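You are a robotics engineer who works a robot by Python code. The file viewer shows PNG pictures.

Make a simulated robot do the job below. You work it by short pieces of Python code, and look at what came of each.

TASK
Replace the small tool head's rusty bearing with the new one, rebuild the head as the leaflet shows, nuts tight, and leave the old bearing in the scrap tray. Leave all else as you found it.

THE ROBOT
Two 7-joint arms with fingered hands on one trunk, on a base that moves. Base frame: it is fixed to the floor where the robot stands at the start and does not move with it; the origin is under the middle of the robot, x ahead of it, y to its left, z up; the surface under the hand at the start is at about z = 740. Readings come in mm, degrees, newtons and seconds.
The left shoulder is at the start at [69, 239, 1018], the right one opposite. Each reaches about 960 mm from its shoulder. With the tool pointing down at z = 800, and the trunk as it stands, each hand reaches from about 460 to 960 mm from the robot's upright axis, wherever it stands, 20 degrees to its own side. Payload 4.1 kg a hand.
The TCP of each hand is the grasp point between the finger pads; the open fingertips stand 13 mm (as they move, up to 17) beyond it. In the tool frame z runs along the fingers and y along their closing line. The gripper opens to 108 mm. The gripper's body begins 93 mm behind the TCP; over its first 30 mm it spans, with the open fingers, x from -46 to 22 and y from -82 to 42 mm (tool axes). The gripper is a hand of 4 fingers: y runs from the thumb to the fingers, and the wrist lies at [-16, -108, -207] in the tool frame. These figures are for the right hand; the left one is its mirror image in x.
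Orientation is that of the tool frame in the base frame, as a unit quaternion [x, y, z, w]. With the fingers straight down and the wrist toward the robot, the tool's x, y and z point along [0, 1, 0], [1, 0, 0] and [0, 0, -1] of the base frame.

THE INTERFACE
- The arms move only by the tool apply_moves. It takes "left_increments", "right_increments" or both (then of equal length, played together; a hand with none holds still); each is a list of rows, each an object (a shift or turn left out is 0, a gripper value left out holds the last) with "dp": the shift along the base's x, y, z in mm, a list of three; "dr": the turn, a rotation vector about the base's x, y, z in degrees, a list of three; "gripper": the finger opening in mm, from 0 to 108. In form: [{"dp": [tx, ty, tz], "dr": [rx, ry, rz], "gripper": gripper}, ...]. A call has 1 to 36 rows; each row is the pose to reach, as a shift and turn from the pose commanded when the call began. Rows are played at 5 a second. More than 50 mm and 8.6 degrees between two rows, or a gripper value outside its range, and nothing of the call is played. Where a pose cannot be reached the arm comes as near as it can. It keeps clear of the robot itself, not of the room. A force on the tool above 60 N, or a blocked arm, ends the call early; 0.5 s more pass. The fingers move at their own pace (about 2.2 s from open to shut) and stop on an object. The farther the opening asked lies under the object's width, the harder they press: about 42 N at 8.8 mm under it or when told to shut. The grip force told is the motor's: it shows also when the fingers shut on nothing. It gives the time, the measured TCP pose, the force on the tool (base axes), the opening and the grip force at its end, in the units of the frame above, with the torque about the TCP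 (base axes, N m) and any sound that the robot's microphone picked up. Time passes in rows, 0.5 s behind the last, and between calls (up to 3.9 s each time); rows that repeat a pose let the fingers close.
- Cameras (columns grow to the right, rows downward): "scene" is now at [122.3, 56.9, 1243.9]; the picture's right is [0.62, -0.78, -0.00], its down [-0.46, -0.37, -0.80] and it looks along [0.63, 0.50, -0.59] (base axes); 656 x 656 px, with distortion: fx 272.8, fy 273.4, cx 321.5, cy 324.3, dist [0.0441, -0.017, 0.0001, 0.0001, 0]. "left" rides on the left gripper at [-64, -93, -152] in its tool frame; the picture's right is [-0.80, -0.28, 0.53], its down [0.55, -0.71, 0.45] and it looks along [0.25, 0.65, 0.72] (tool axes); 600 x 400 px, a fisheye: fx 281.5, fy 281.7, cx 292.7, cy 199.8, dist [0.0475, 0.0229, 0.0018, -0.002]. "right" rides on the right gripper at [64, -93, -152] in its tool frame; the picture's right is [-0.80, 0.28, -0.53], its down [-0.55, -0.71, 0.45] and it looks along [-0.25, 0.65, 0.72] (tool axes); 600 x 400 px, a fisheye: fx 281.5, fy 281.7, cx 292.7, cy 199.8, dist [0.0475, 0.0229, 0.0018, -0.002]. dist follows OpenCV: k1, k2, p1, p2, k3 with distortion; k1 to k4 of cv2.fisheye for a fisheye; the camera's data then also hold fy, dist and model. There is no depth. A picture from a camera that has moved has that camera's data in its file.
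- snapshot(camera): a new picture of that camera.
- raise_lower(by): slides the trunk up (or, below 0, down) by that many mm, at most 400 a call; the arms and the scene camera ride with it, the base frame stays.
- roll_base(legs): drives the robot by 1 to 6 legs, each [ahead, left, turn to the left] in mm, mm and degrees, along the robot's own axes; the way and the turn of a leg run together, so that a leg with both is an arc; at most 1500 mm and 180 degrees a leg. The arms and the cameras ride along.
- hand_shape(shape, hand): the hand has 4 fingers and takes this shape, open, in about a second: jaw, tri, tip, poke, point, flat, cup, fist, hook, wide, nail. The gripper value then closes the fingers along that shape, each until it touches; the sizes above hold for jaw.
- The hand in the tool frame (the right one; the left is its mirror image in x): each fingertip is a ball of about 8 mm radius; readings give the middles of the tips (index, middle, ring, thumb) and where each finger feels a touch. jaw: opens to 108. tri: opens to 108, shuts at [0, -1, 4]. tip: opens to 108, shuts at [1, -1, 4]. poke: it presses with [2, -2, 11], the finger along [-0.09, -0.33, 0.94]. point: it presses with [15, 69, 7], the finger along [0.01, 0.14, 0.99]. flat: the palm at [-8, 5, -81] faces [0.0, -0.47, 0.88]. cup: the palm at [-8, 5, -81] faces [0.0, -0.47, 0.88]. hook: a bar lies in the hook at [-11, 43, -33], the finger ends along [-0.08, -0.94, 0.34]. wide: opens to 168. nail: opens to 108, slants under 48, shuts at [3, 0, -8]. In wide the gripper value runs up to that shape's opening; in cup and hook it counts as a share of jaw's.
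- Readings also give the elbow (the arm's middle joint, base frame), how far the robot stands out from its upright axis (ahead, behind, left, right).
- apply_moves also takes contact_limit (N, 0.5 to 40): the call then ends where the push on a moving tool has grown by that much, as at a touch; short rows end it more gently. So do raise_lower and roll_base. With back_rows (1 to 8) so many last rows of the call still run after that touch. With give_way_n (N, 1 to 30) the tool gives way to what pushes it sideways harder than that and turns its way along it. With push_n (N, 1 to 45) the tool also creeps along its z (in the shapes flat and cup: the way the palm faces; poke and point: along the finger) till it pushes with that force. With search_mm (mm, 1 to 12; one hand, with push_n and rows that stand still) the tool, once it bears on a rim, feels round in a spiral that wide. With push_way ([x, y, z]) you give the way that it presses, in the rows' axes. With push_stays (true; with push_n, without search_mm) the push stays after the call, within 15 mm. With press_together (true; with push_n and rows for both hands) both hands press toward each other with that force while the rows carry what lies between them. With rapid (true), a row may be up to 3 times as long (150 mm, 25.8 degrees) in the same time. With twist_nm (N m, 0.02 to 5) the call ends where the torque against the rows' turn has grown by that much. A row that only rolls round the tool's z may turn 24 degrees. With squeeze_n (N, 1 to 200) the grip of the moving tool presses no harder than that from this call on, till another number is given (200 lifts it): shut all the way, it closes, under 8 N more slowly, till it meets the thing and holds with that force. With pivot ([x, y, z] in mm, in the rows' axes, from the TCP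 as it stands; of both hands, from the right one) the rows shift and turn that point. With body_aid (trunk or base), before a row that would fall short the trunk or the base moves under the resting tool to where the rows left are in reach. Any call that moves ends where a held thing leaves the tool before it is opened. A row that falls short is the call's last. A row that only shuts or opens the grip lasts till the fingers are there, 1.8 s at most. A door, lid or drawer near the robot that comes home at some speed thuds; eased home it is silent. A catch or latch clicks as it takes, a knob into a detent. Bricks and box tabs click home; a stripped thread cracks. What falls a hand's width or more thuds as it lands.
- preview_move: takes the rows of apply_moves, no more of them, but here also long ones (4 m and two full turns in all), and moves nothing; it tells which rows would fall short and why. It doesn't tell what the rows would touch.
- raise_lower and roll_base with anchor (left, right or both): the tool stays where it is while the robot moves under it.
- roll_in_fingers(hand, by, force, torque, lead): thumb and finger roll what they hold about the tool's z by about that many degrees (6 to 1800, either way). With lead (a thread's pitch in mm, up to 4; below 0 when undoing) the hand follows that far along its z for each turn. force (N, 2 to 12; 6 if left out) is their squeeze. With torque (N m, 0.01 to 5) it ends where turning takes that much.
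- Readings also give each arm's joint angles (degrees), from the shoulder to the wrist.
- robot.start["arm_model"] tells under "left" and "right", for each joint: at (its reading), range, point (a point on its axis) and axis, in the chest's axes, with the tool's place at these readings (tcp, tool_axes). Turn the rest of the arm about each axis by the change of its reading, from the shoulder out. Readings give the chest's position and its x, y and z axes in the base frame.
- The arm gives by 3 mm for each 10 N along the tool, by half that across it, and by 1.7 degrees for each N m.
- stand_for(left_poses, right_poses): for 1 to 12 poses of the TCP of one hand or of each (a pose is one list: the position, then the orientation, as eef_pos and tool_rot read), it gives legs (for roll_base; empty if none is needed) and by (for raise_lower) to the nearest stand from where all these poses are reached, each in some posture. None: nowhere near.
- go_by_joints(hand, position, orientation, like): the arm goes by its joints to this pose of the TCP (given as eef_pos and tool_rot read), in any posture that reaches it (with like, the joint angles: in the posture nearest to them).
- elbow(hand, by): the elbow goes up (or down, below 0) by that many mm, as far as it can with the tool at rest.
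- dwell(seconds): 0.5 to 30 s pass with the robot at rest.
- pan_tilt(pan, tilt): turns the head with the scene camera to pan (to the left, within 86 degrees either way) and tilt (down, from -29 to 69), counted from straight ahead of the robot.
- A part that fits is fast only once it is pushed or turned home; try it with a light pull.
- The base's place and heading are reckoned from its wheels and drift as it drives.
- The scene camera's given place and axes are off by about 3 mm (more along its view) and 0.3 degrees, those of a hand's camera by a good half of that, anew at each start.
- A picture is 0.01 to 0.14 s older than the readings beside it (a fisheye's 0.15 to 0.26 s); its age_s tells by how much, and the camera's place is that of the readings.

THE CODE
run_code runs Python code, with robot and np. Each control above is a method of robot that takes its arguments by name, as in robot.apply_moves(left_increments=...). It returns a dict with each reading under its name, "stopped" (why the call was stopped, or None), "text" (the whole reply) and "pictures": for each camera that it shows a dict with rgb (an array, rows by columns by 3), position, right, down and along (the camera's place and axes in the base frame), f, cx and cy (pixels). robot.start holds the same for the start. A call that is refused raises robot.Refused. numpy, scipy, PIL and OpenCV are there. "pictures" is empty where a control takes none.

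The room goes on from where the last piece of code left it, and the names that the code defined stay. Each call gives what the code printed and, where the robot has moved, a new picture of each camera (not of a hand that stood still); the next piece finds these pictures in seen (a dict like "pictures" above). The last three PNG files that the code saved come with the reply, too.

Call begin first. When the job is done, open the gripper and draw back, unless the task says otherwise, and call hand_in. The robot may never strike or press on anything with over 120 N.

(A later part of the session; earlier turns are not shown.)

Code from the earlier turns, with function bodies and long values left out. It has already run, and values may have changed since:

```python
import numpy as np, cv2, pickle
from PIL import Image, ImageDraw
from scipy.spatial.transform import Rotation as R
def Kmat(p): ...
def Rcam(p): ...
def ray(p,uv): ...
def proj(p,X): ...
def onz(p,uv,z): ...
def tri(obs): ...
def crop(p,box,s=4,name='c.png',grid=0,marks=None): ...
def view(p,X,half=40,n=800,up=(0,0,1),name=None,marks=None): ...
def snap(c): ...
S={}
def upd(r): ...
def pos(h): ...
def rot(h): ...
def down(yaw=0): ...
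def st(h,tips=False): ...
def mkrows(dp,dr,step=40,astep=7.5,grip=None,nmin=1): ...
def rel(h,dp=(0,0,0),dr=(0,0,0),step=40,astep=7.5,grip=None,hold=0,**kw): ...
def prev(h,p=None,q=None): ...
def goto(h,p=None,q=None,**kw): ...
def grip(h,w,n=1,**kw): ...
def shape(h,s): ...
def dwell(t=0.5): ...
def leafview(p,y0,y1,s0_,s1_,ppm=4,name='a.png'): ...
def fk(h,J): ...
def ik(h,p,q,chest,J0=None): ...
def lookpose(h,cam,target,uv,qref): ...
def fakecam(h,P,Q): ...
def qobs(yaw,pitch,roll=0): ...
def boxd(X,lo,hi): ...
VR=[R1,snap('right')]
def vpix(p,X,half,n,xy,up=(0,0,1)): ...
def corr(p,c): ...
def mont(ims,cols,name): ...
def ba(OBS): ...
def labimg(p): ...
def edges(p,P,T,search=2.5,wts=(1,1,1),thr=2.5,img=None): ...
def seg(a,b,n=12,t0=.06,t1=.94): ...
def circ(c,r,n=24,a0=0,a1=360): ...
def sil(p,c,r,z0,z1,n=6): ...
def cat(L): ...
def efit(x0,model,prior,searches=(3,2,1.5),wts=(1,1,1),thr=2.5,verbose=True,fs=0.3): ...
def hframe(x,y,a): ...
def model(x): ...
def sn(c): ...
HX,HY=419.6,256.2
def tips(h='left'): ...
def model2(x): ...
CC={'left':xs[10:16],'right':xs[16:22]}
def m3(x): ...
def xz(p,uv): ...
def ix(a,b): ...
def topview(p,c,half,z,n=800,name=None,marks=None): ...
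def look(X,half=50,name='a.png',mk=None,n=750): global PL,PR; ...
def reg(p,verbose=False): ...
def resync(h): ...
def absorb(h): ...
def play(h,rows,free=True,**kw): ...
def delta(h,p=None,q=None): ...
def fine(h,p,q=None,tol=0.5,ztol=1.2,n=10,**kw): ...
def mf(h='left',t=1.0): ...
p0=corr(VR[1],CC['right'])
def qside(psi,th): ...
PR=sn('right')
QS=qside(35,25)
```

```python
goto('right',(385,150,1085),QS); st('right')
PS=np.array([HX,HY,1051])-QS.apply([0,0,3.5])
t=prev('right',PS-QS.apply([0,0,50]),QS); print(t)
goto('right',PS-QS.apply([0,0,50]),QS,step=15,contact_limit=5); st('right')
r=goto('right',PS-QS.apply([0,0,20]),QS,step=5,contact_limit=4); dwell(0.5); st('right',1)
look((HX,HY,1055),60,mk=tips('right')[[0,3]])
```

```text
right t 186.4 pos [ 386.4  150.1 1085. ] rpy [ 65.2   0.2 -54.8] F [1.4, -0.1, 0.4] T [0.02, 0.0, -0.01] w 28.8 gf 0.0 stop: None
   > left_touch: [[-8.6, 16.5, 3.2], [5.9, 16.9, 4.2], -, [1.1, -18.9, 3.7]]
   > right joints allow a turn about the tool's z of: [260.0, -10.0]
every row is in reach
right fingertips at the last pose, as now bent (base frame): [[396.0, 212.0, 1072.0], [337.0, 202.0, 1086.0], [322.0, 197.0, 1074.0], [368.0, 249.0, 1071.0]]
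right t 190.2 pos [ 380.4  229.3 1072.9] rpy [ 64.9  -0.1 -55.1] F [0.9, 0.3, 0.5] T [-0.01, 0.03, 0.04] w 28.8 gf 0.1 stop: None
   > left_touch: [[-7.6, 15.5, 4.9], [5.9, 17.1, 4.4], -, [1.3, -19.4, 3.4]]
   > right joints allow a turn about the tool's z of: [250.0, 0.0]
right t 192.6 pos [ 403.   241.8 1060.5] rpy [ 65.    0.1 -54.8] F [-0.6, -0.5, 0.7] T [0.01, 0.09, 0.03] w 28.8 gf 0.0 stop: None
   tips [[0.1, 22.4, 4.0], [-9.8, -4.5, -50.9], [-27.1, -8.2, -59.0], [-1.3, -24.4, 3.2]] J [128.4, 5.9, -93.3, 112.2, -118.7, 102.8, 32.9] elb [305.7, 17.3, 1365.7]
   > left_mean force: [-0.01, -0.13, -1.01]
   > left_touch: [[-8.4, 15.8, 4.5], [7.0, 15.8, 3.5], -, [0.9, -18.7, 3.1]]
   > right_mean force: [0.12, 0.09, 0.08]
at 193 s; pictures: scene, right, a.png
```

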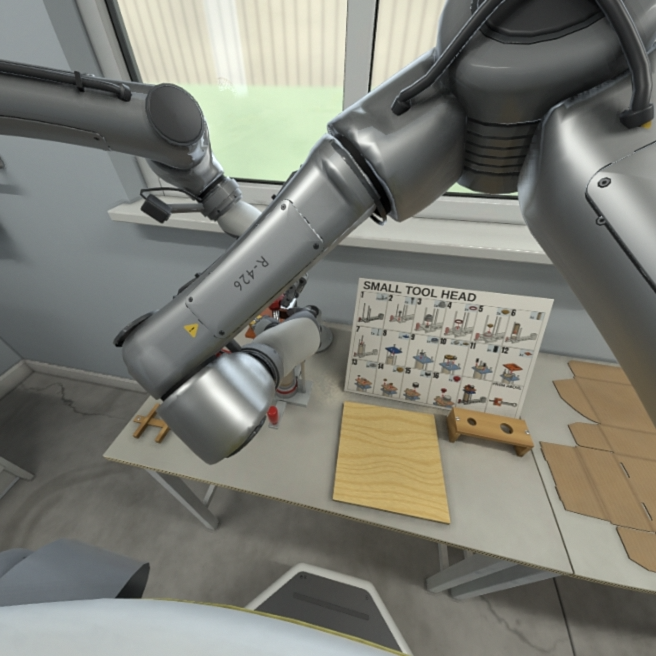

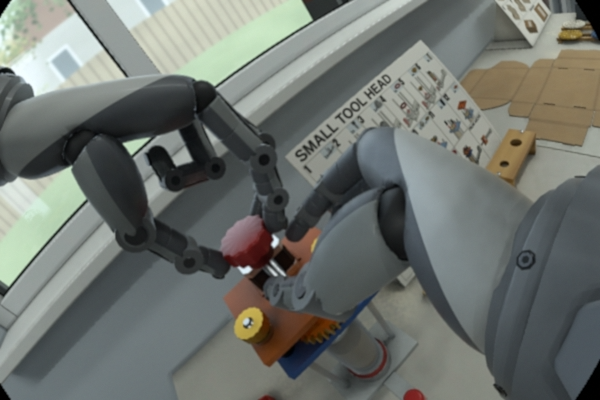

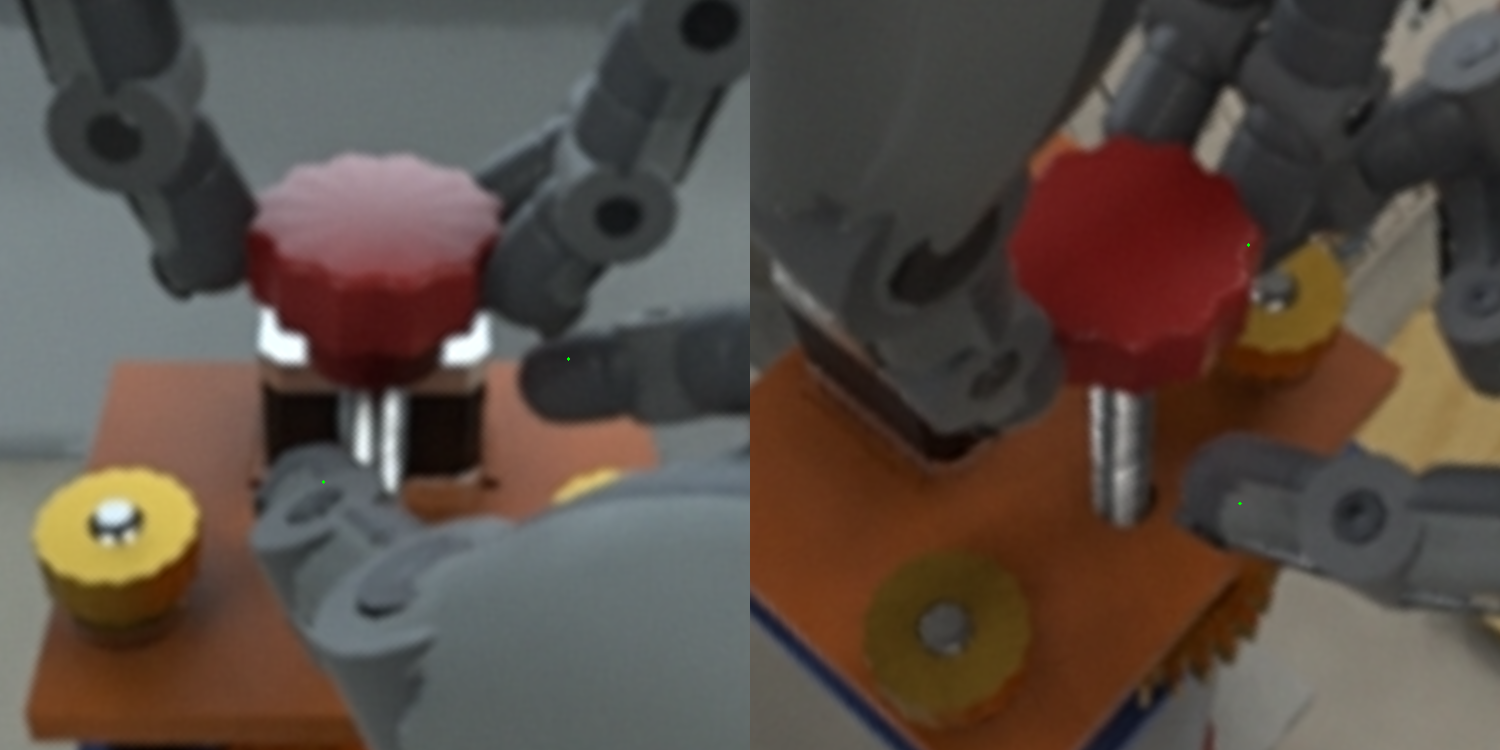

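```python
grip('right',22)
r=goto('right',PS+QS.apply([0,0,1])+[0,0,-1],QS,step=3,contact_limit=4); dwell(0.5); st('right',1)
if not r['stopped']:
    grip('right',0,squeeze_n=6); grip('right',0,n=5); st('right',1)
look((HX,HY,1055),50,mk=tips('right')[[0,3]])
```

```text
right t 196.1 pos [ 416.7  253.6 1051.6] rpy [ 65.    0.1 -54.8] F [-0.9, 0.1, -0.5] T [0.04, -0.02, -0.04] w 21.3 gf 0.1 stop: None
   tips [[-0.3, 17.9, 5.2], [-9.0, -4.2, -50.7], [-27.5, -7.5, -60.4], [-1.1, -19.6, 2.6]] J [127.4, 4.8, -94.5, 109.0, -120.2, 101.2, 31.3] elb [313.0, 22.7, 1359.6]
   > left_mean force: [0.23, 0.33, -0.8]
   > left_touch: [[-8.2, 16.1, 4.5], [5.6, 15.7, 5.5], -, [0.4, -19.1, 3.8]]
   > right_mean force: [-0.05, 0.38, -0.09]
right t 199.1 pos [ 416.9  253.8 1051.4] rpy [ 64.9   0.  -54.9] F [0.8, 0.4, 0.6] T [0.02, -0.01, 0.01] w 3.4 gf 5.9 stop: None
   tips [[1.6, 8.6, 6.3], [-9.2, -1.5, -62.4], [-27.6, -4.0, -70.9], [0.9, -12.3, 2.8]] J [127.4, 4.8, -94.5, 109.0, -120.3, 101.2, 31.3] elb [313.0, 22.7, 1359.6]
   > left_mean force: [-0.29, -0.4, -0.59]
   > left_touch: [[-8.5, 16.3, 5.3], [5.7, 16.5, 3.8], -, [0.5, -19.2, 3.0]]
   > right_mean force: [0.26, 0.59, -0.11]
   > right_touch: [[1.3, 4.5, 3.9], -, -, [-0.6, -6.4, 3.4]]
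   > right joints allow a turn about the tool's z of: [250.0, 0.0]
at 199 s; pictures: scene, right, a.png
```

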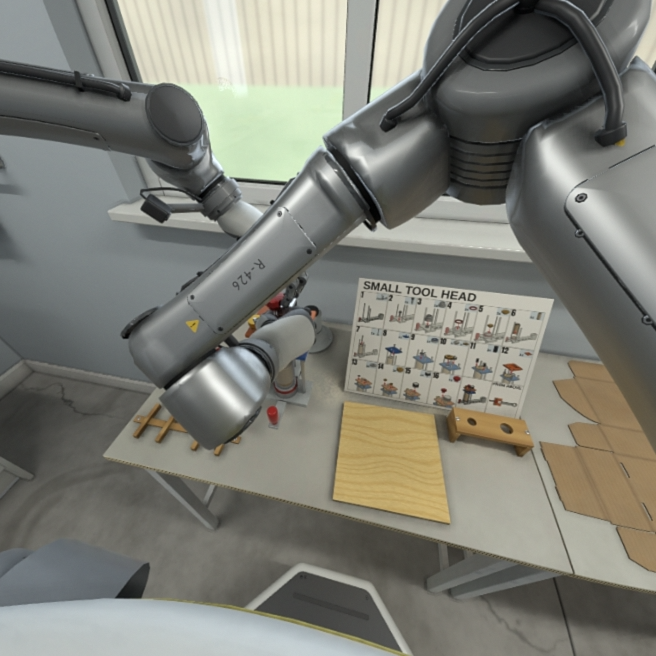

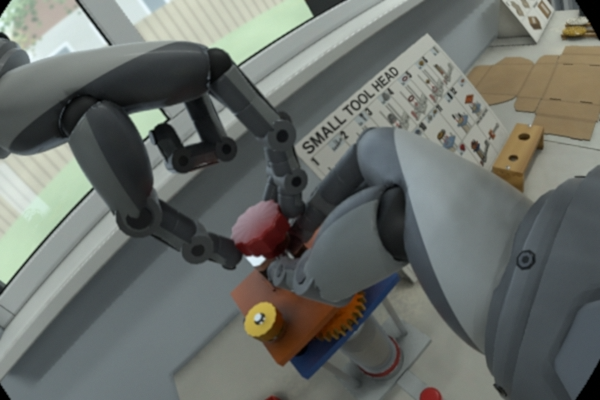

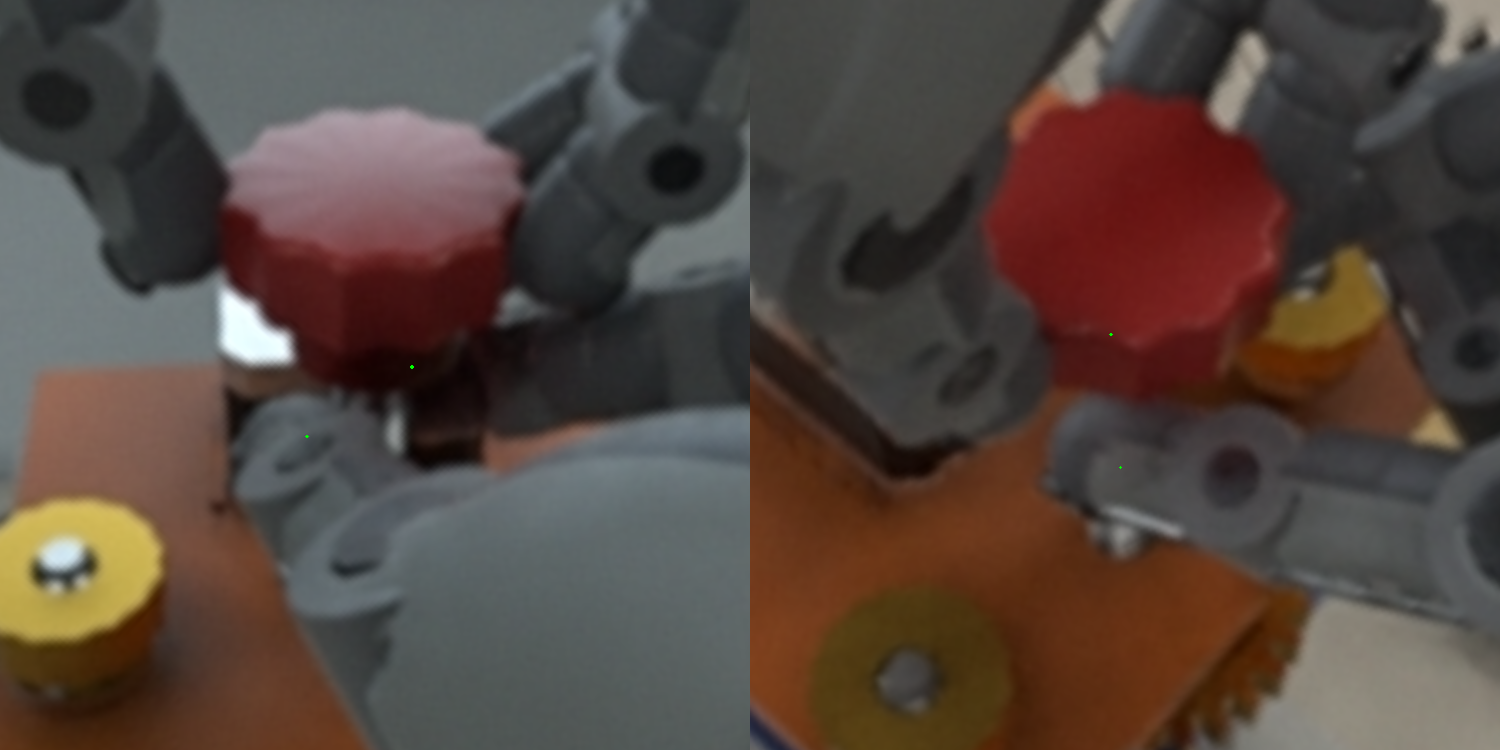

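```python
grip('right',0,n=2,squeeze_n=10); grip('left',0,n=2,squeeze_n=22)
st('left'); st('right')
for i in range(7):
    r=rel('left',(0,0,1.5),step=1.5,hold=2,free=False); 
    print(pos('left'),r['left_mean force'],r.get('right_mean force'),pos('right'),S['left_gripper_width'],r.get('left_touch'),r['stopped'],[l for l in r['text'].split('\n') if 'sound' in l or 'hear' in l])
    if r['stopped'] or r['left_mean force'][2]<-11: break
look((HX,HY,1065),50,mk=tips('right')[[0,3]])
```

```text
left t 200.9 pos [ 419.2  255.5 1086.8] rpy [ -0.2   0.4 -85. ] F [0.1, -1.2, -0.6] T [-0.03, 0.01, 0.03] w 23.3 gf 22.5 stop: None
   > left_mean force: [-0.29, -0.48, -0.81]
   > left_touch: [[-8.4, 16.9, 4.0], [8.2, 13.7, 2.4], -, [0.6, -18.2, 2.8]]
   > right_mean force: [0.45, 0.43, -0.38]
   > right_touch: [[0.7, 2.8, 3.0], -, -, [0.4, -6.4, 2.5]]
   > left joints allow a turn about the tool's z of: [30.0, -40.0]
right t 200.9 pos [ 417.1  253.8 1051.3] rpy [ 65.   -0.  -54.8] F [-0.1, 0.7, -0.1] T [-0.02, 0.0, -0.02] w 4.5 gf 9.6 stop: None
   > left_mean force: [-0.29, -0.48, -0.81]
   > left_touch: [[-8.4, 16.9, 4.0], [8.2, 13.7, 2.4], -, [0.6, -18.2, 2.8]]
   > right_mean force: [0.45, 0.43, -0.38]
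   > right_touch: [[0.7, 2.8, 3.0], -, -, [0.4, -6.4, 2.5]]
   > left joints allow a turn about the tool's z of: [30.0, -40.0]
[ 419.9  255.8 1087.3] [-0.03, -1.67, -5.01] [-0.05, 1.29, 0.16] [ 416.9  253.9 1051.5] 22.6 [[-9.0, 15.6, 3.5], [6.7, 14.4, 4.1], None, [-0.3, -17.7, 3.2]] None []
[ 420.8  256.3 1089.4] [-0.08, -0.22, -0.54] [0.16, 0.12, 0.1] [ 416.8  253.7 1051.2] 20.2 [[-9.4, 16.4, 4.9], [7.6, 13.7, 4.8], None, [-0.3, -17.2, 3.2]] None ['heard: pop']
[ 422.   256.4 1093. ] [0.04, 0.0, -0.14] [-0.23, -0.25, -0.13] [ 416.8  253.7 1051.4] 18.8 [[-9.3, 17.0, 4.6], [8.0, 13.4, 4.9], None, [-0.2, -17.3, 3.1]] None []
[ 419.6  256.2 1093.7] [0.58, -0.28, -0.22] [-0.61, 0.25, 0.09] [ 416.6  253.7 1051.5] 18.6 [[-8.8, 16.5, 4.6], [7.4, 11.7, 4.7], None, [0.6, -17.6, 3.0]] None []
[ 419.3  255.4 1095.5] [0.55, -0.12, -0.55] [-0.93, 0.12, 0.11] [ 416.6  253.6 1051.5] 18.6 [[-8.8, 16.9, 4.5], [8.1, 11.6, 4.0], None, [0.0, -18.2, 3.6]] None []
[ 419.8  256.5 1096.6] [1.16, -0.27, -0.51] [-1.29, 0.07, 0.37] [ 416.4  253.6 1051.5] 18.1 [[-8.7, 17.1, 5.0], [7.4, 12.5, 3.9], None, [-0.7, -18.4, 4.2]] None []
[ 419.7  255.4 1097.2] [-0.23, 0.2, 0.07] [0.07, -0.16, 0.07] [ 416.8  253.6 1051.5] 18.2 [[-9.0, 16.8, 4.8], [8.1, 11.8, 4.2], None, [0.1, -18.3, 3.3]] None []
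at 209 s; pictures: scene, left, a.png
```

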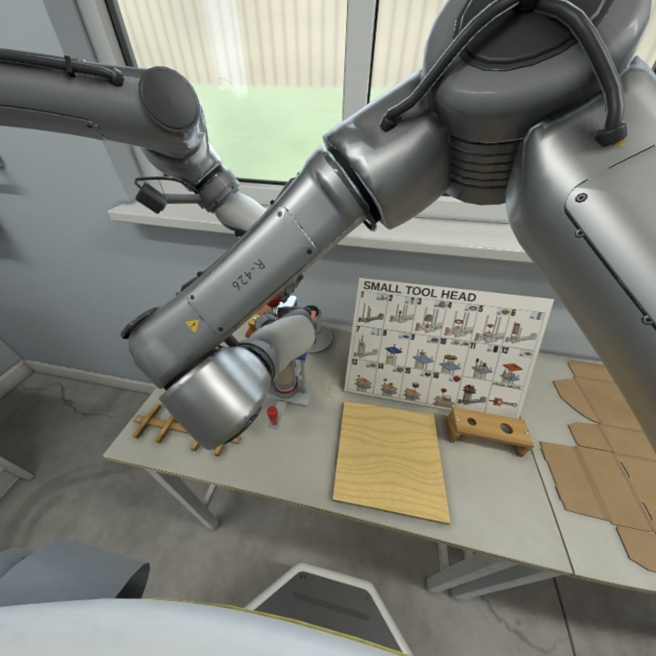

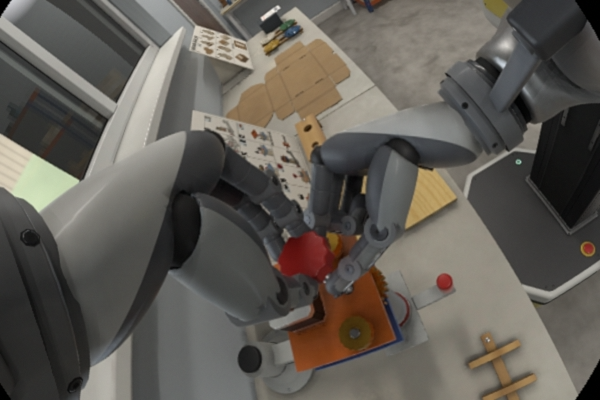

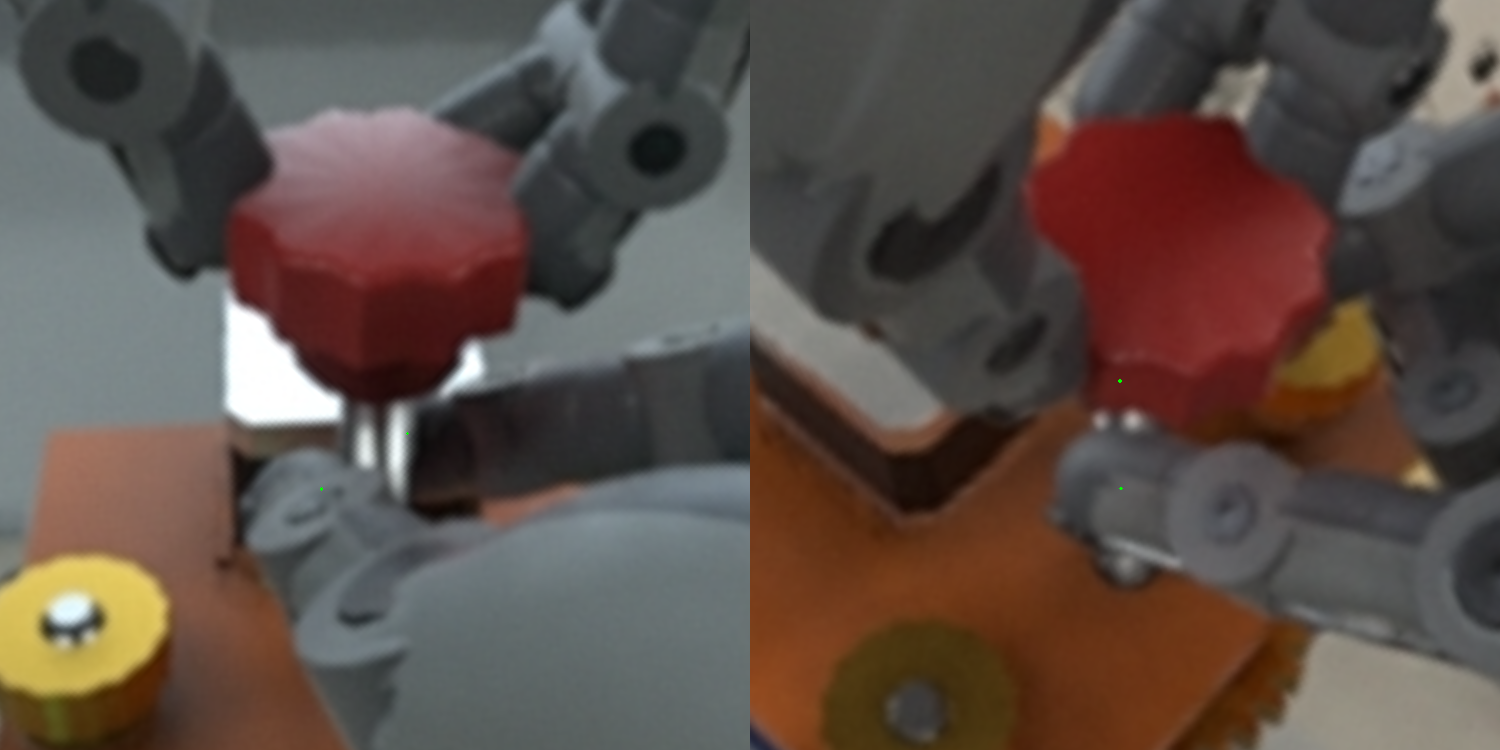

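```python
grip('left',0,n=3,squeeze_n=12); st('left',1)
for i in range(5):
    r=rel('left',(0,0,4),step=2,hold=2,free=False,contact_limit=5)
    print(pos('left'),r.get('left_mean force'),S['left_gripper_width'],r.get('left_touch'),r['stopped'])
    if r['stopped']: break
look((HX,HY,1080),50,mk=tips('left')[[0,1,3]])
```

```text
left t 210.0 pos [ 419.7  255.5 1097.1] rpy [ -0.2   0.4 -85. ] F [0.2, -0.2, 0.2] T [-0.01, 0.01, 0.03] w 18.3 gf 12.7 stop: None
   tips [[-8.7, 18.4, 5.5], [10.4, 13.4, 3.4], [26.7, -3.7, -71.3], [1.2, -19.8, 2.4]] J [-48.8, 139.3, 67.3, 116.0, 148.8, -49.2, -42.6] elb [158.8, 569.4, 1380.4]
   > left_mean force: [0.32, -0.12, 0.03]
   > left_touch: [[-9.1, 16.8, 4.7], [8.0, 12.1, 4.2], -, [0.7, -16.8, 3.1]]
   > right_mean force: [-0.17, 0.05, -0.04]
   > right_touch: [[1.1, 3.1, 2.8], -, -, [0.8, -6.4, 1.9]]
   > left joints allow a turn about the tool's z of: [30.0, -40.0]
[ 419.9  256.1 1101.8] [0.16, 0.08, -0.16] 17.3 [[-10.1, 18.3, 5.7], [7.2, 11.4, 5.2], None, [0.3, -16.8, 2.4]] None
[ 420.6  257.6 1106. ] [0.02, -0.22, 0.16] 16.6 [[-10.7, 18.5, 5.7], [5.8, 12.3, 5.2], None, [0.2, -16.8, 3.7]] None
[ 420.   256.6 1109.5] [-0.1, 0.3, -0.37] 16.7 [[-10.1, 17.8, 5.1], [6.8, 10.2, 4.6], None, [-0.1, -16.9, 2.5]] None
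[ 421.1  256.5 1113.7] [-0.23, -0.01, 0.18] 16.6 [[-10.7, 18.3, 4.9], [6.4, 11.0, 5.1], None, [0.0, -16.3, 3.2]] None
[ 421.   256.7 1117.7] [-0.33, -0.42, 0.17] 2.2 None stopped in row 4 (left hand): the held thing left the tool; the commanded pose is now the measured one
at 217 s; pictures: scene, left, a.png
```

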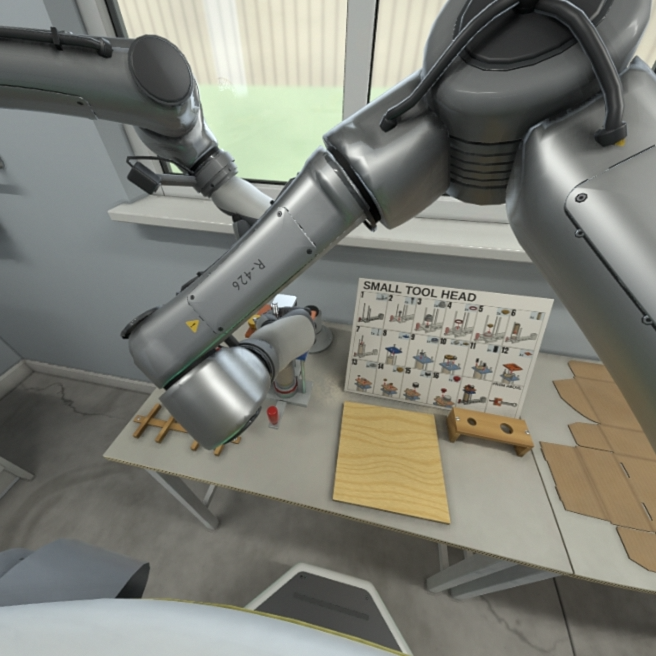

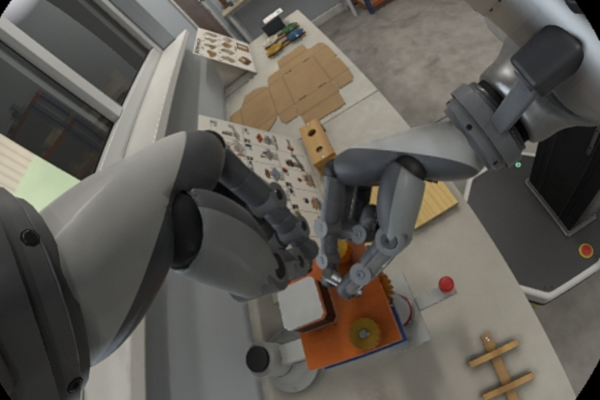

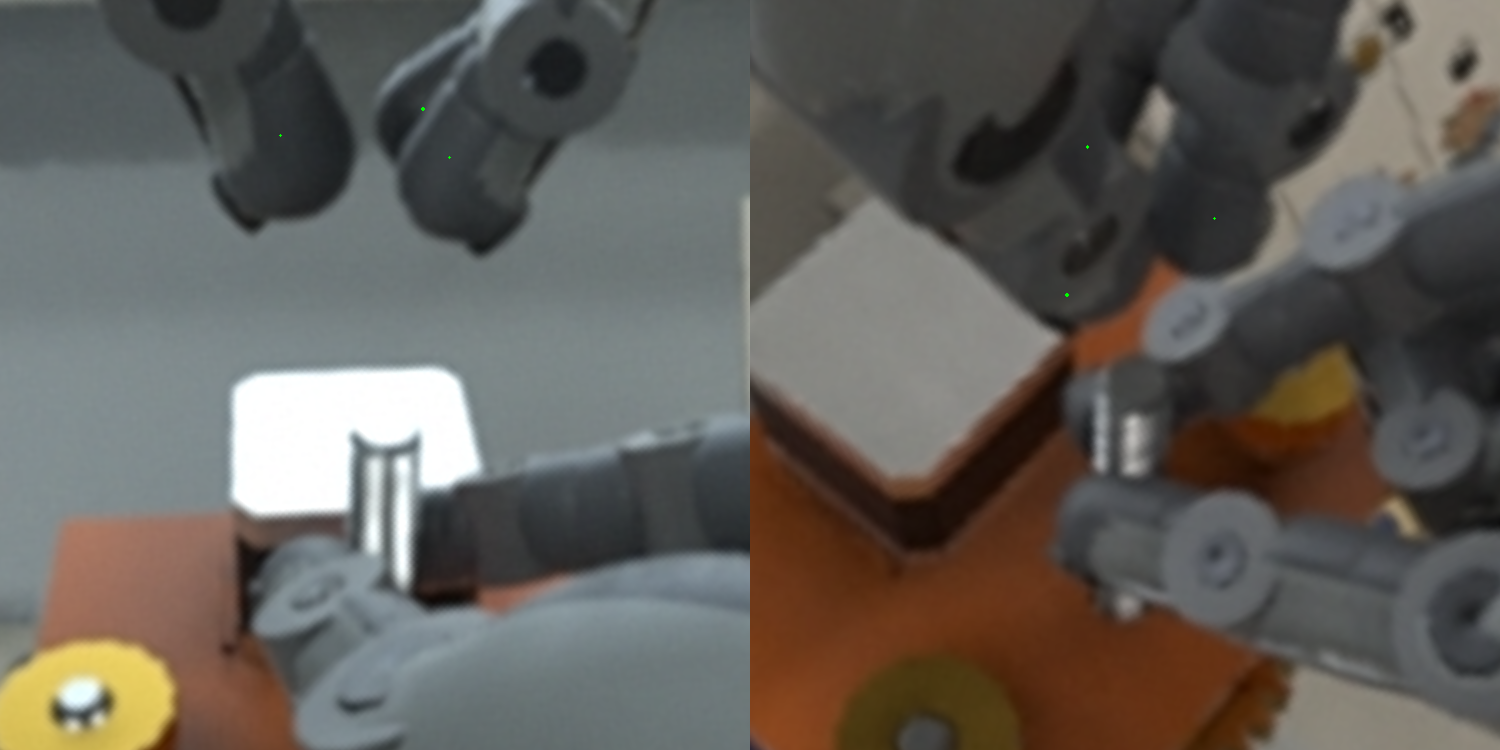

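```python
print(S['text'])
r=dwell(1.0); print([l for l in r['text'].split('\n') if 'hear' in l], r['right_mean force'])
a=sn('right'); Image.fromarray(a['rgb']).resize((1200,800),Image.BICUBIC).save('a.png')
a=sn('left'); Image.fromarray(a['rgb']).resize((1200,800),Image.BICUBIC).save('b.png')
upd(robot.pan_tilt(pan=20,tilt=65)); a=sn('scene'); Image.fromarray(a['rgb']).resize((1312,1312),Image.BICUBIC).save('c.png')
```

```text
time_s: 216.4
left_eef_pos: [421.0, 256.7, 1117.7]
left_tool_rot: [0.999, 0.044, -0.002, -0.003]
left_ft_force: [-0.1, 0.5, 0.4]
left_mean force: [-0.33, -0.42, 0.17]
left_wrist_torque: [0.0, 0.0, -0.01]
left_gripper_width: 2.2
left_gripper_force: 0.1
left_shape: tri
left_fingertips: [[-8.9, 8.0, 4.2], [9.8, 8.5, 5.2], [27.3, -7.1, -60.0], [-1.5, -10.9, 3.3]]
left_joint angles: [-47.5, 139.2, 68.4, 114.1, 150.0, -52.0, -42.2]
left_elbow: [154.2, 567.4, 1382.6]
right_eef_pos: [416.7, 253.6, 1051.4]
right_tool_rot: [0.804, 0.256, 0.512, -0.162]
right_ft_force: [0.7, 0.0, 0.9]
right_mean force: [0.39, 0.2, 0.02]
right_wrist_torque: [-0.01, 0.01, -0.02]
right_gripper_width: 2.8
right_gripper_force: 3.9
right_shape: tip
right_fingertips: [[1.1, 7.3, 4.5], [-9.7, -3.3, -61.3], [-26.8, -4.8, -70.0], [1.4, -9.6, 2.7]]
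right_touch: [[0.7, 4.3, 3.0], -, -, [-0.1, -5.2, 1.7]]
right_joint angles: [127.4, 4.8, -94.5, 109.0, -120.3, 101.2, 31.3]
right_elbow: [313.0, 22.7, 1359.6]
left joints allow a turn about the tool's z of: [30.0, -70.0]
trunk travel left (down, up): [-654.0, 286.0]
robot x, y, heading: [-67.3, 75.6, 0.0]
stands out: [552.0, 289.0, 575.0, 314.0]
chest position: [-65.6, 81.9, 1146.0]
chest axes: [[1.0, 0.0018, -0.0034], [-0.0018, 1.0, -0.0021], [0.0034, 0.0021, 1.0]]
head pan, tilt: [12.0, 42.0]
heard: thud
stopped in row 4 (left hand): the held thing left the tool; the commanded pose is now the measured one
[] [0.22, 0.88, 0.31]
at 224 s; pictures: scene, a.png, b.png, c.png
```

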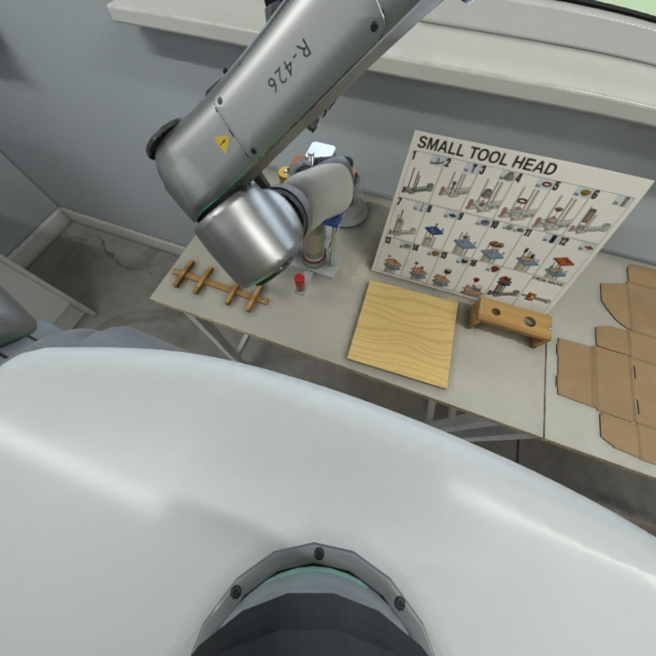

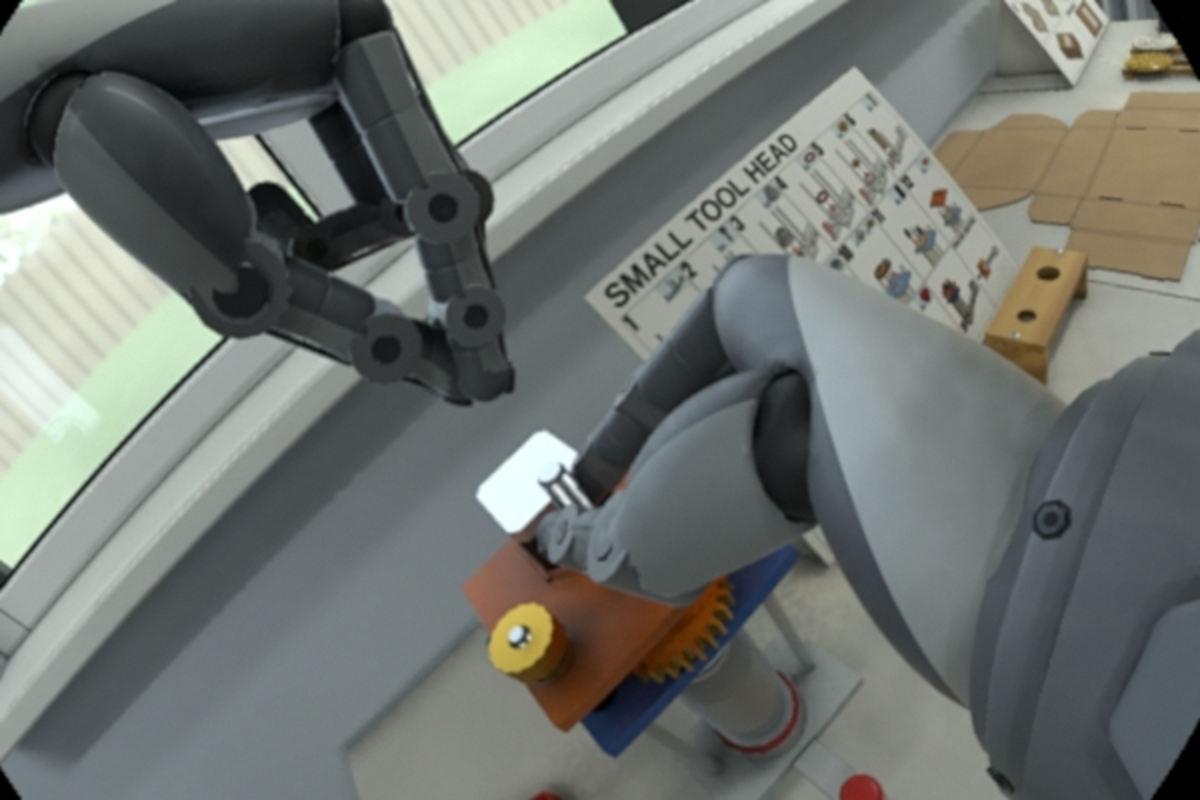

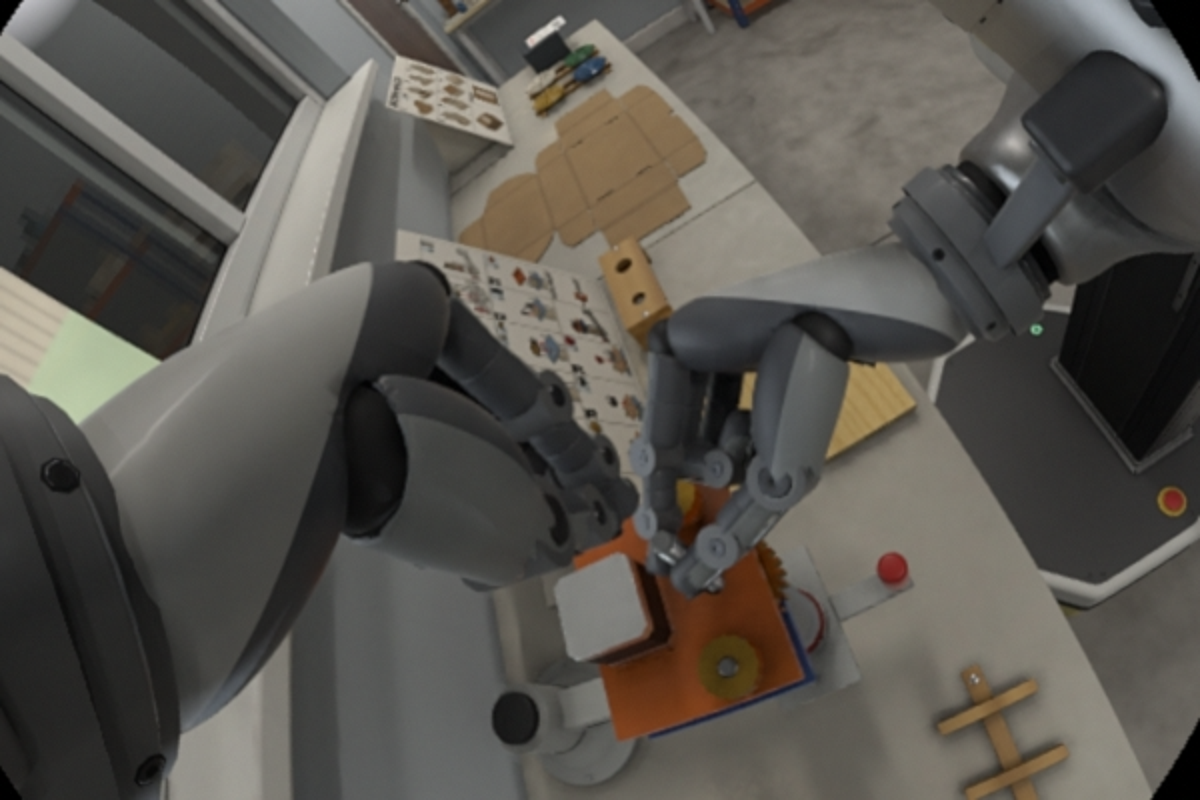

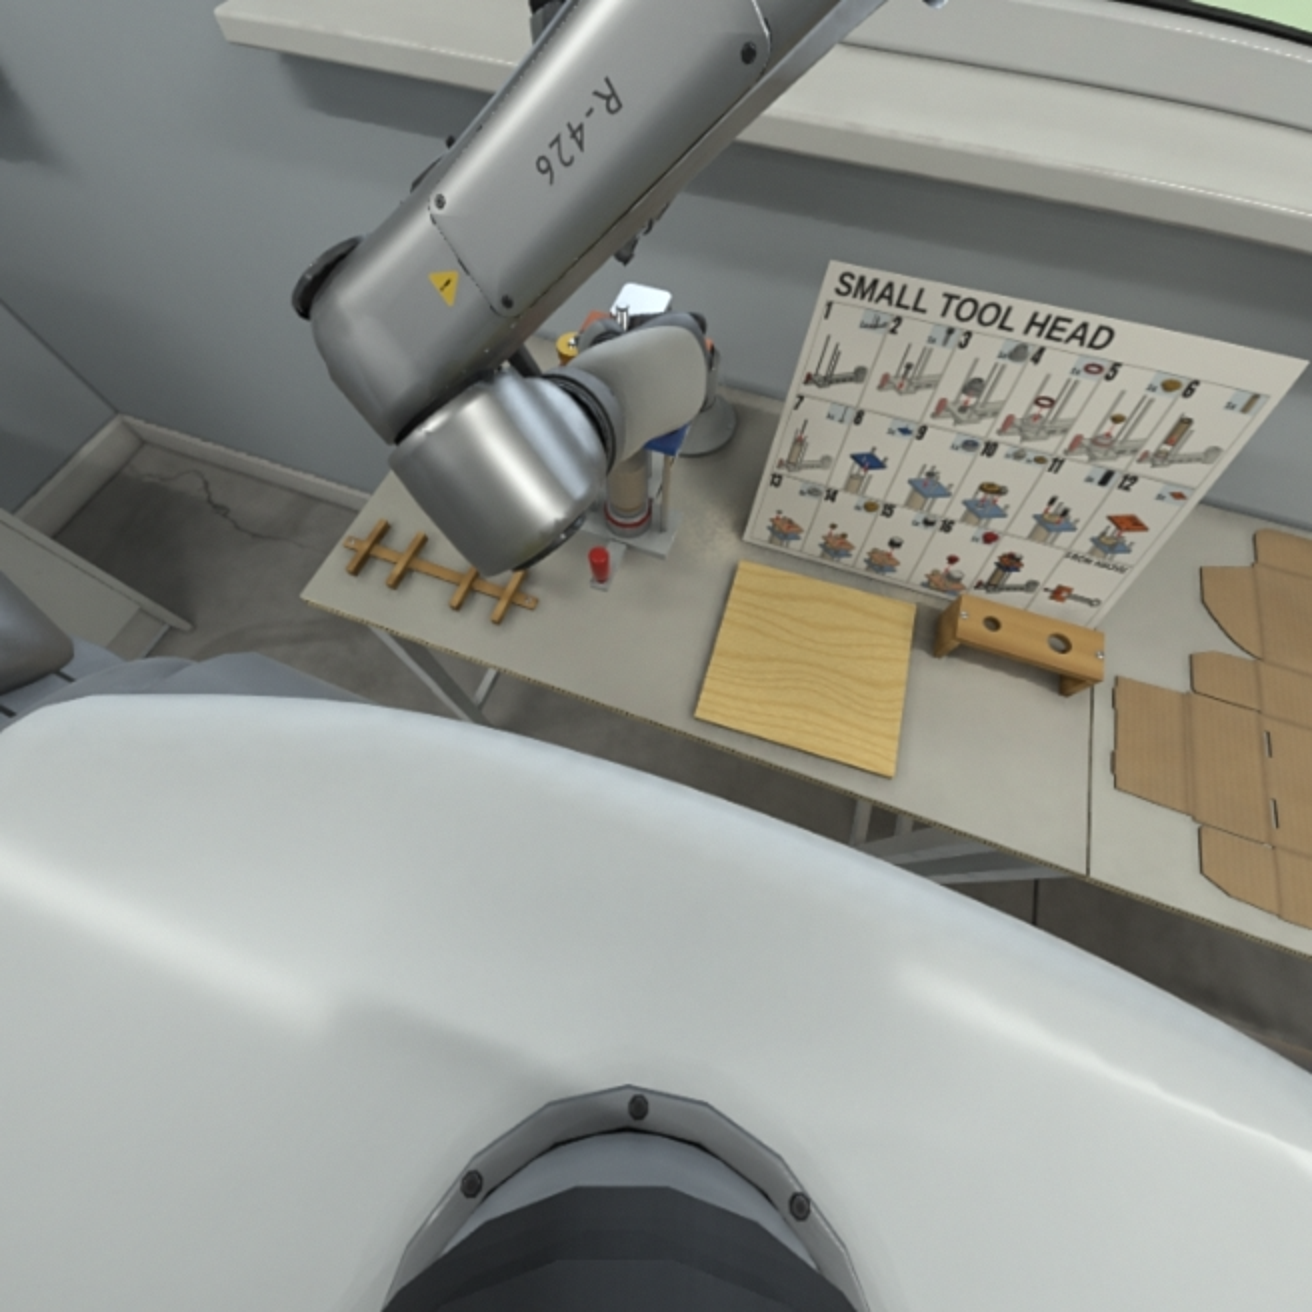

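```python
rel('left',(0,0,50))
r=rel('right',(0,0,-17),step=2,contact_limit=3); st('right',1)
grip('right',24,squeeze_n=6); st('right')
r=rel('right',QS.apply([0,0,-50])+[0,0,10],step=10,contact_limit=5); st('right')
goto('right',(385,150,1085),QS)
goto('right',(400,20,1060),qobs(0,15)); st('right')
upd(robot.pan_tilt(pan=12,tilt=45))
goto('left',(330,380,1100),down(-85),hold=2); dwell(0.5)
a=sn('left'); Image.fromarray(a['rgb']).resize((1200,800),Image.BICUBIC).save('b.png')
```

```text
right t 229.7 pos [ 418.4  255.6 1037.4] rpy [ 64.8   0.1 -54.8] F [2.5, 3.3, -0.5] T [0.04, 0.01, -0.05] w 0.3 gf 9.7 stop: stopped in row 9 (right hand): the force on the tool changed by as much as was asked; the commanded pose now lies on the row's line, as far along as the tool got
   tips [[2.2, 5.7, 4.2], [-9.4, -2.5, -63.5], [-27.3, -4.0, -71.1], [0.9, -9.3, 2.8]] J [126.3, 3.5, -95.6, 108.4, -121.2, 101.2, 32.3] elb [311.9, 27.3, 1351.3]
   > right_touch: [[2.6, 2.9, -2.1], -, -, [0.3, -5.0, -2.2]]
   > right joints allow a turn about the tool's z of: [250.0, 0.0]
   > stopped in row 9 (right hand): the force on the tool changed by as much as was asked; the commanded pose now lies on the row's line, as far along as the tool got
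right t 231.5 pos [ 417.3  255.3 1037.9] rpy [ 64.8   0.1 -54.8] F [0.5, -0.5, 0.8] T [-0.01, 0.03, -0.01] w 25.9 gf 0.0 stop: None
   > left_mean force: [0.03, 0.12, -0.24]
   > right_mean force: [0.89, 1.03, -0.1]
   > right joints allow a turn about the tool's z of: [250.0, 0.0]
right t 234.4 pos [ 378.4  227.6 1068.8] rpy [ 65.   -0.  -54.8] F [0.1, 0.8, -1.1] T [0.03, -0.05, -0.01] w 25.9 gf 0.0 stop: None
   > right joints allow a turn about the tool's z of: [250.0, 0.0]
right t 238.6 pos [ 398.9   19.  1061.8] rpy [  0.1 -15.3   0.2] F [-0.2, -0.6, 0.3] T [0.0, -0.03, 0.01] w 25.9 gf 0.1 stop: None
   > right joints allow a turn about the tool's z of: [300.0, -160.0]
at 243 s; pictures: scene, right, left, b.png
```

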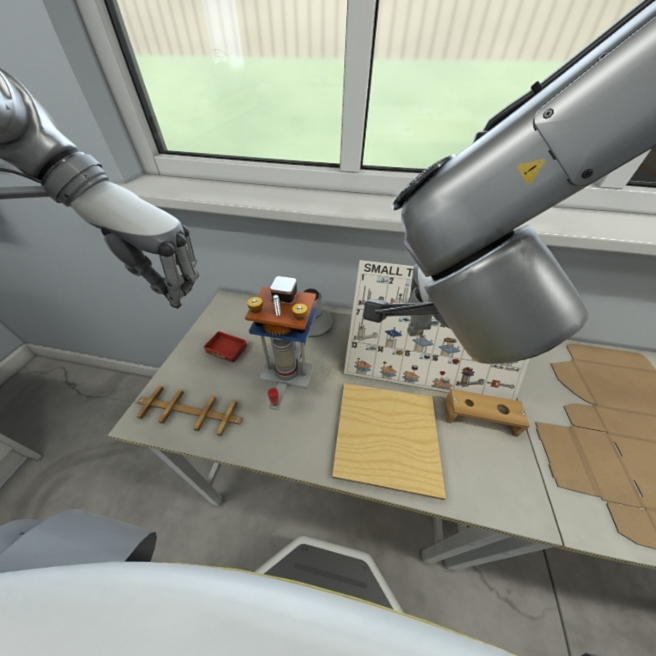

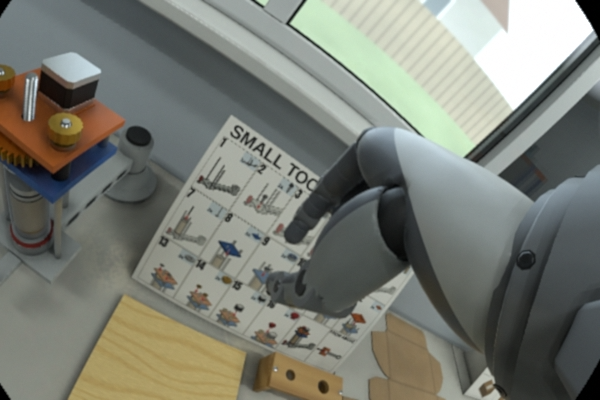

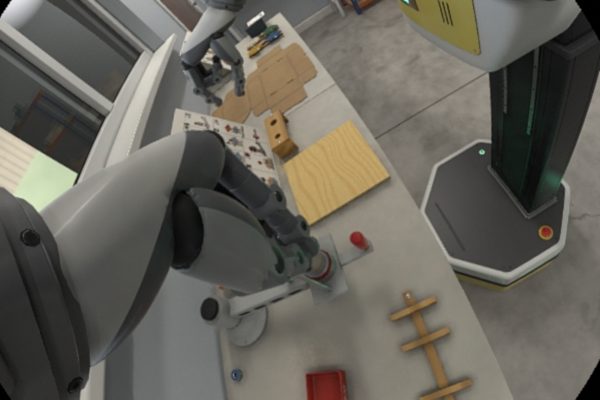

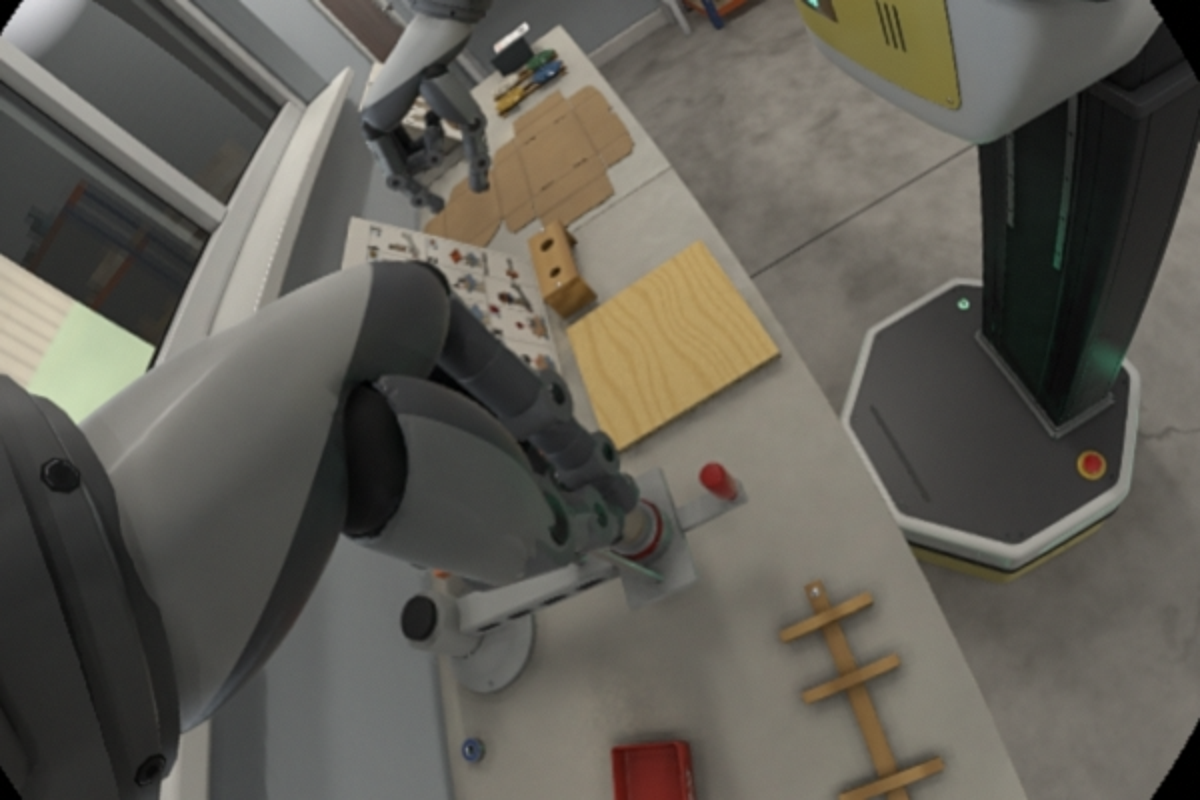

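```python
upd(robot.pan_tilt(pan=86,tilt=45)); a=sn('scene'); SA=a; Image.fromarray(a['rgb']).resize((1312,1312),Image.BICUBIC).save('a.png')
upd(robot.pan_tilt(pan=-86,tilt=45)); a=sn('scene'); SB=a; Image.fromarray(a['rgb']).resize((1312,1312),Image.BICUBIC).save('b.png')
upd(robot.pan_tilt(pan=12,tilt=45))
```

```text
at 255 s; pictures: scene, a.png, b.png
```

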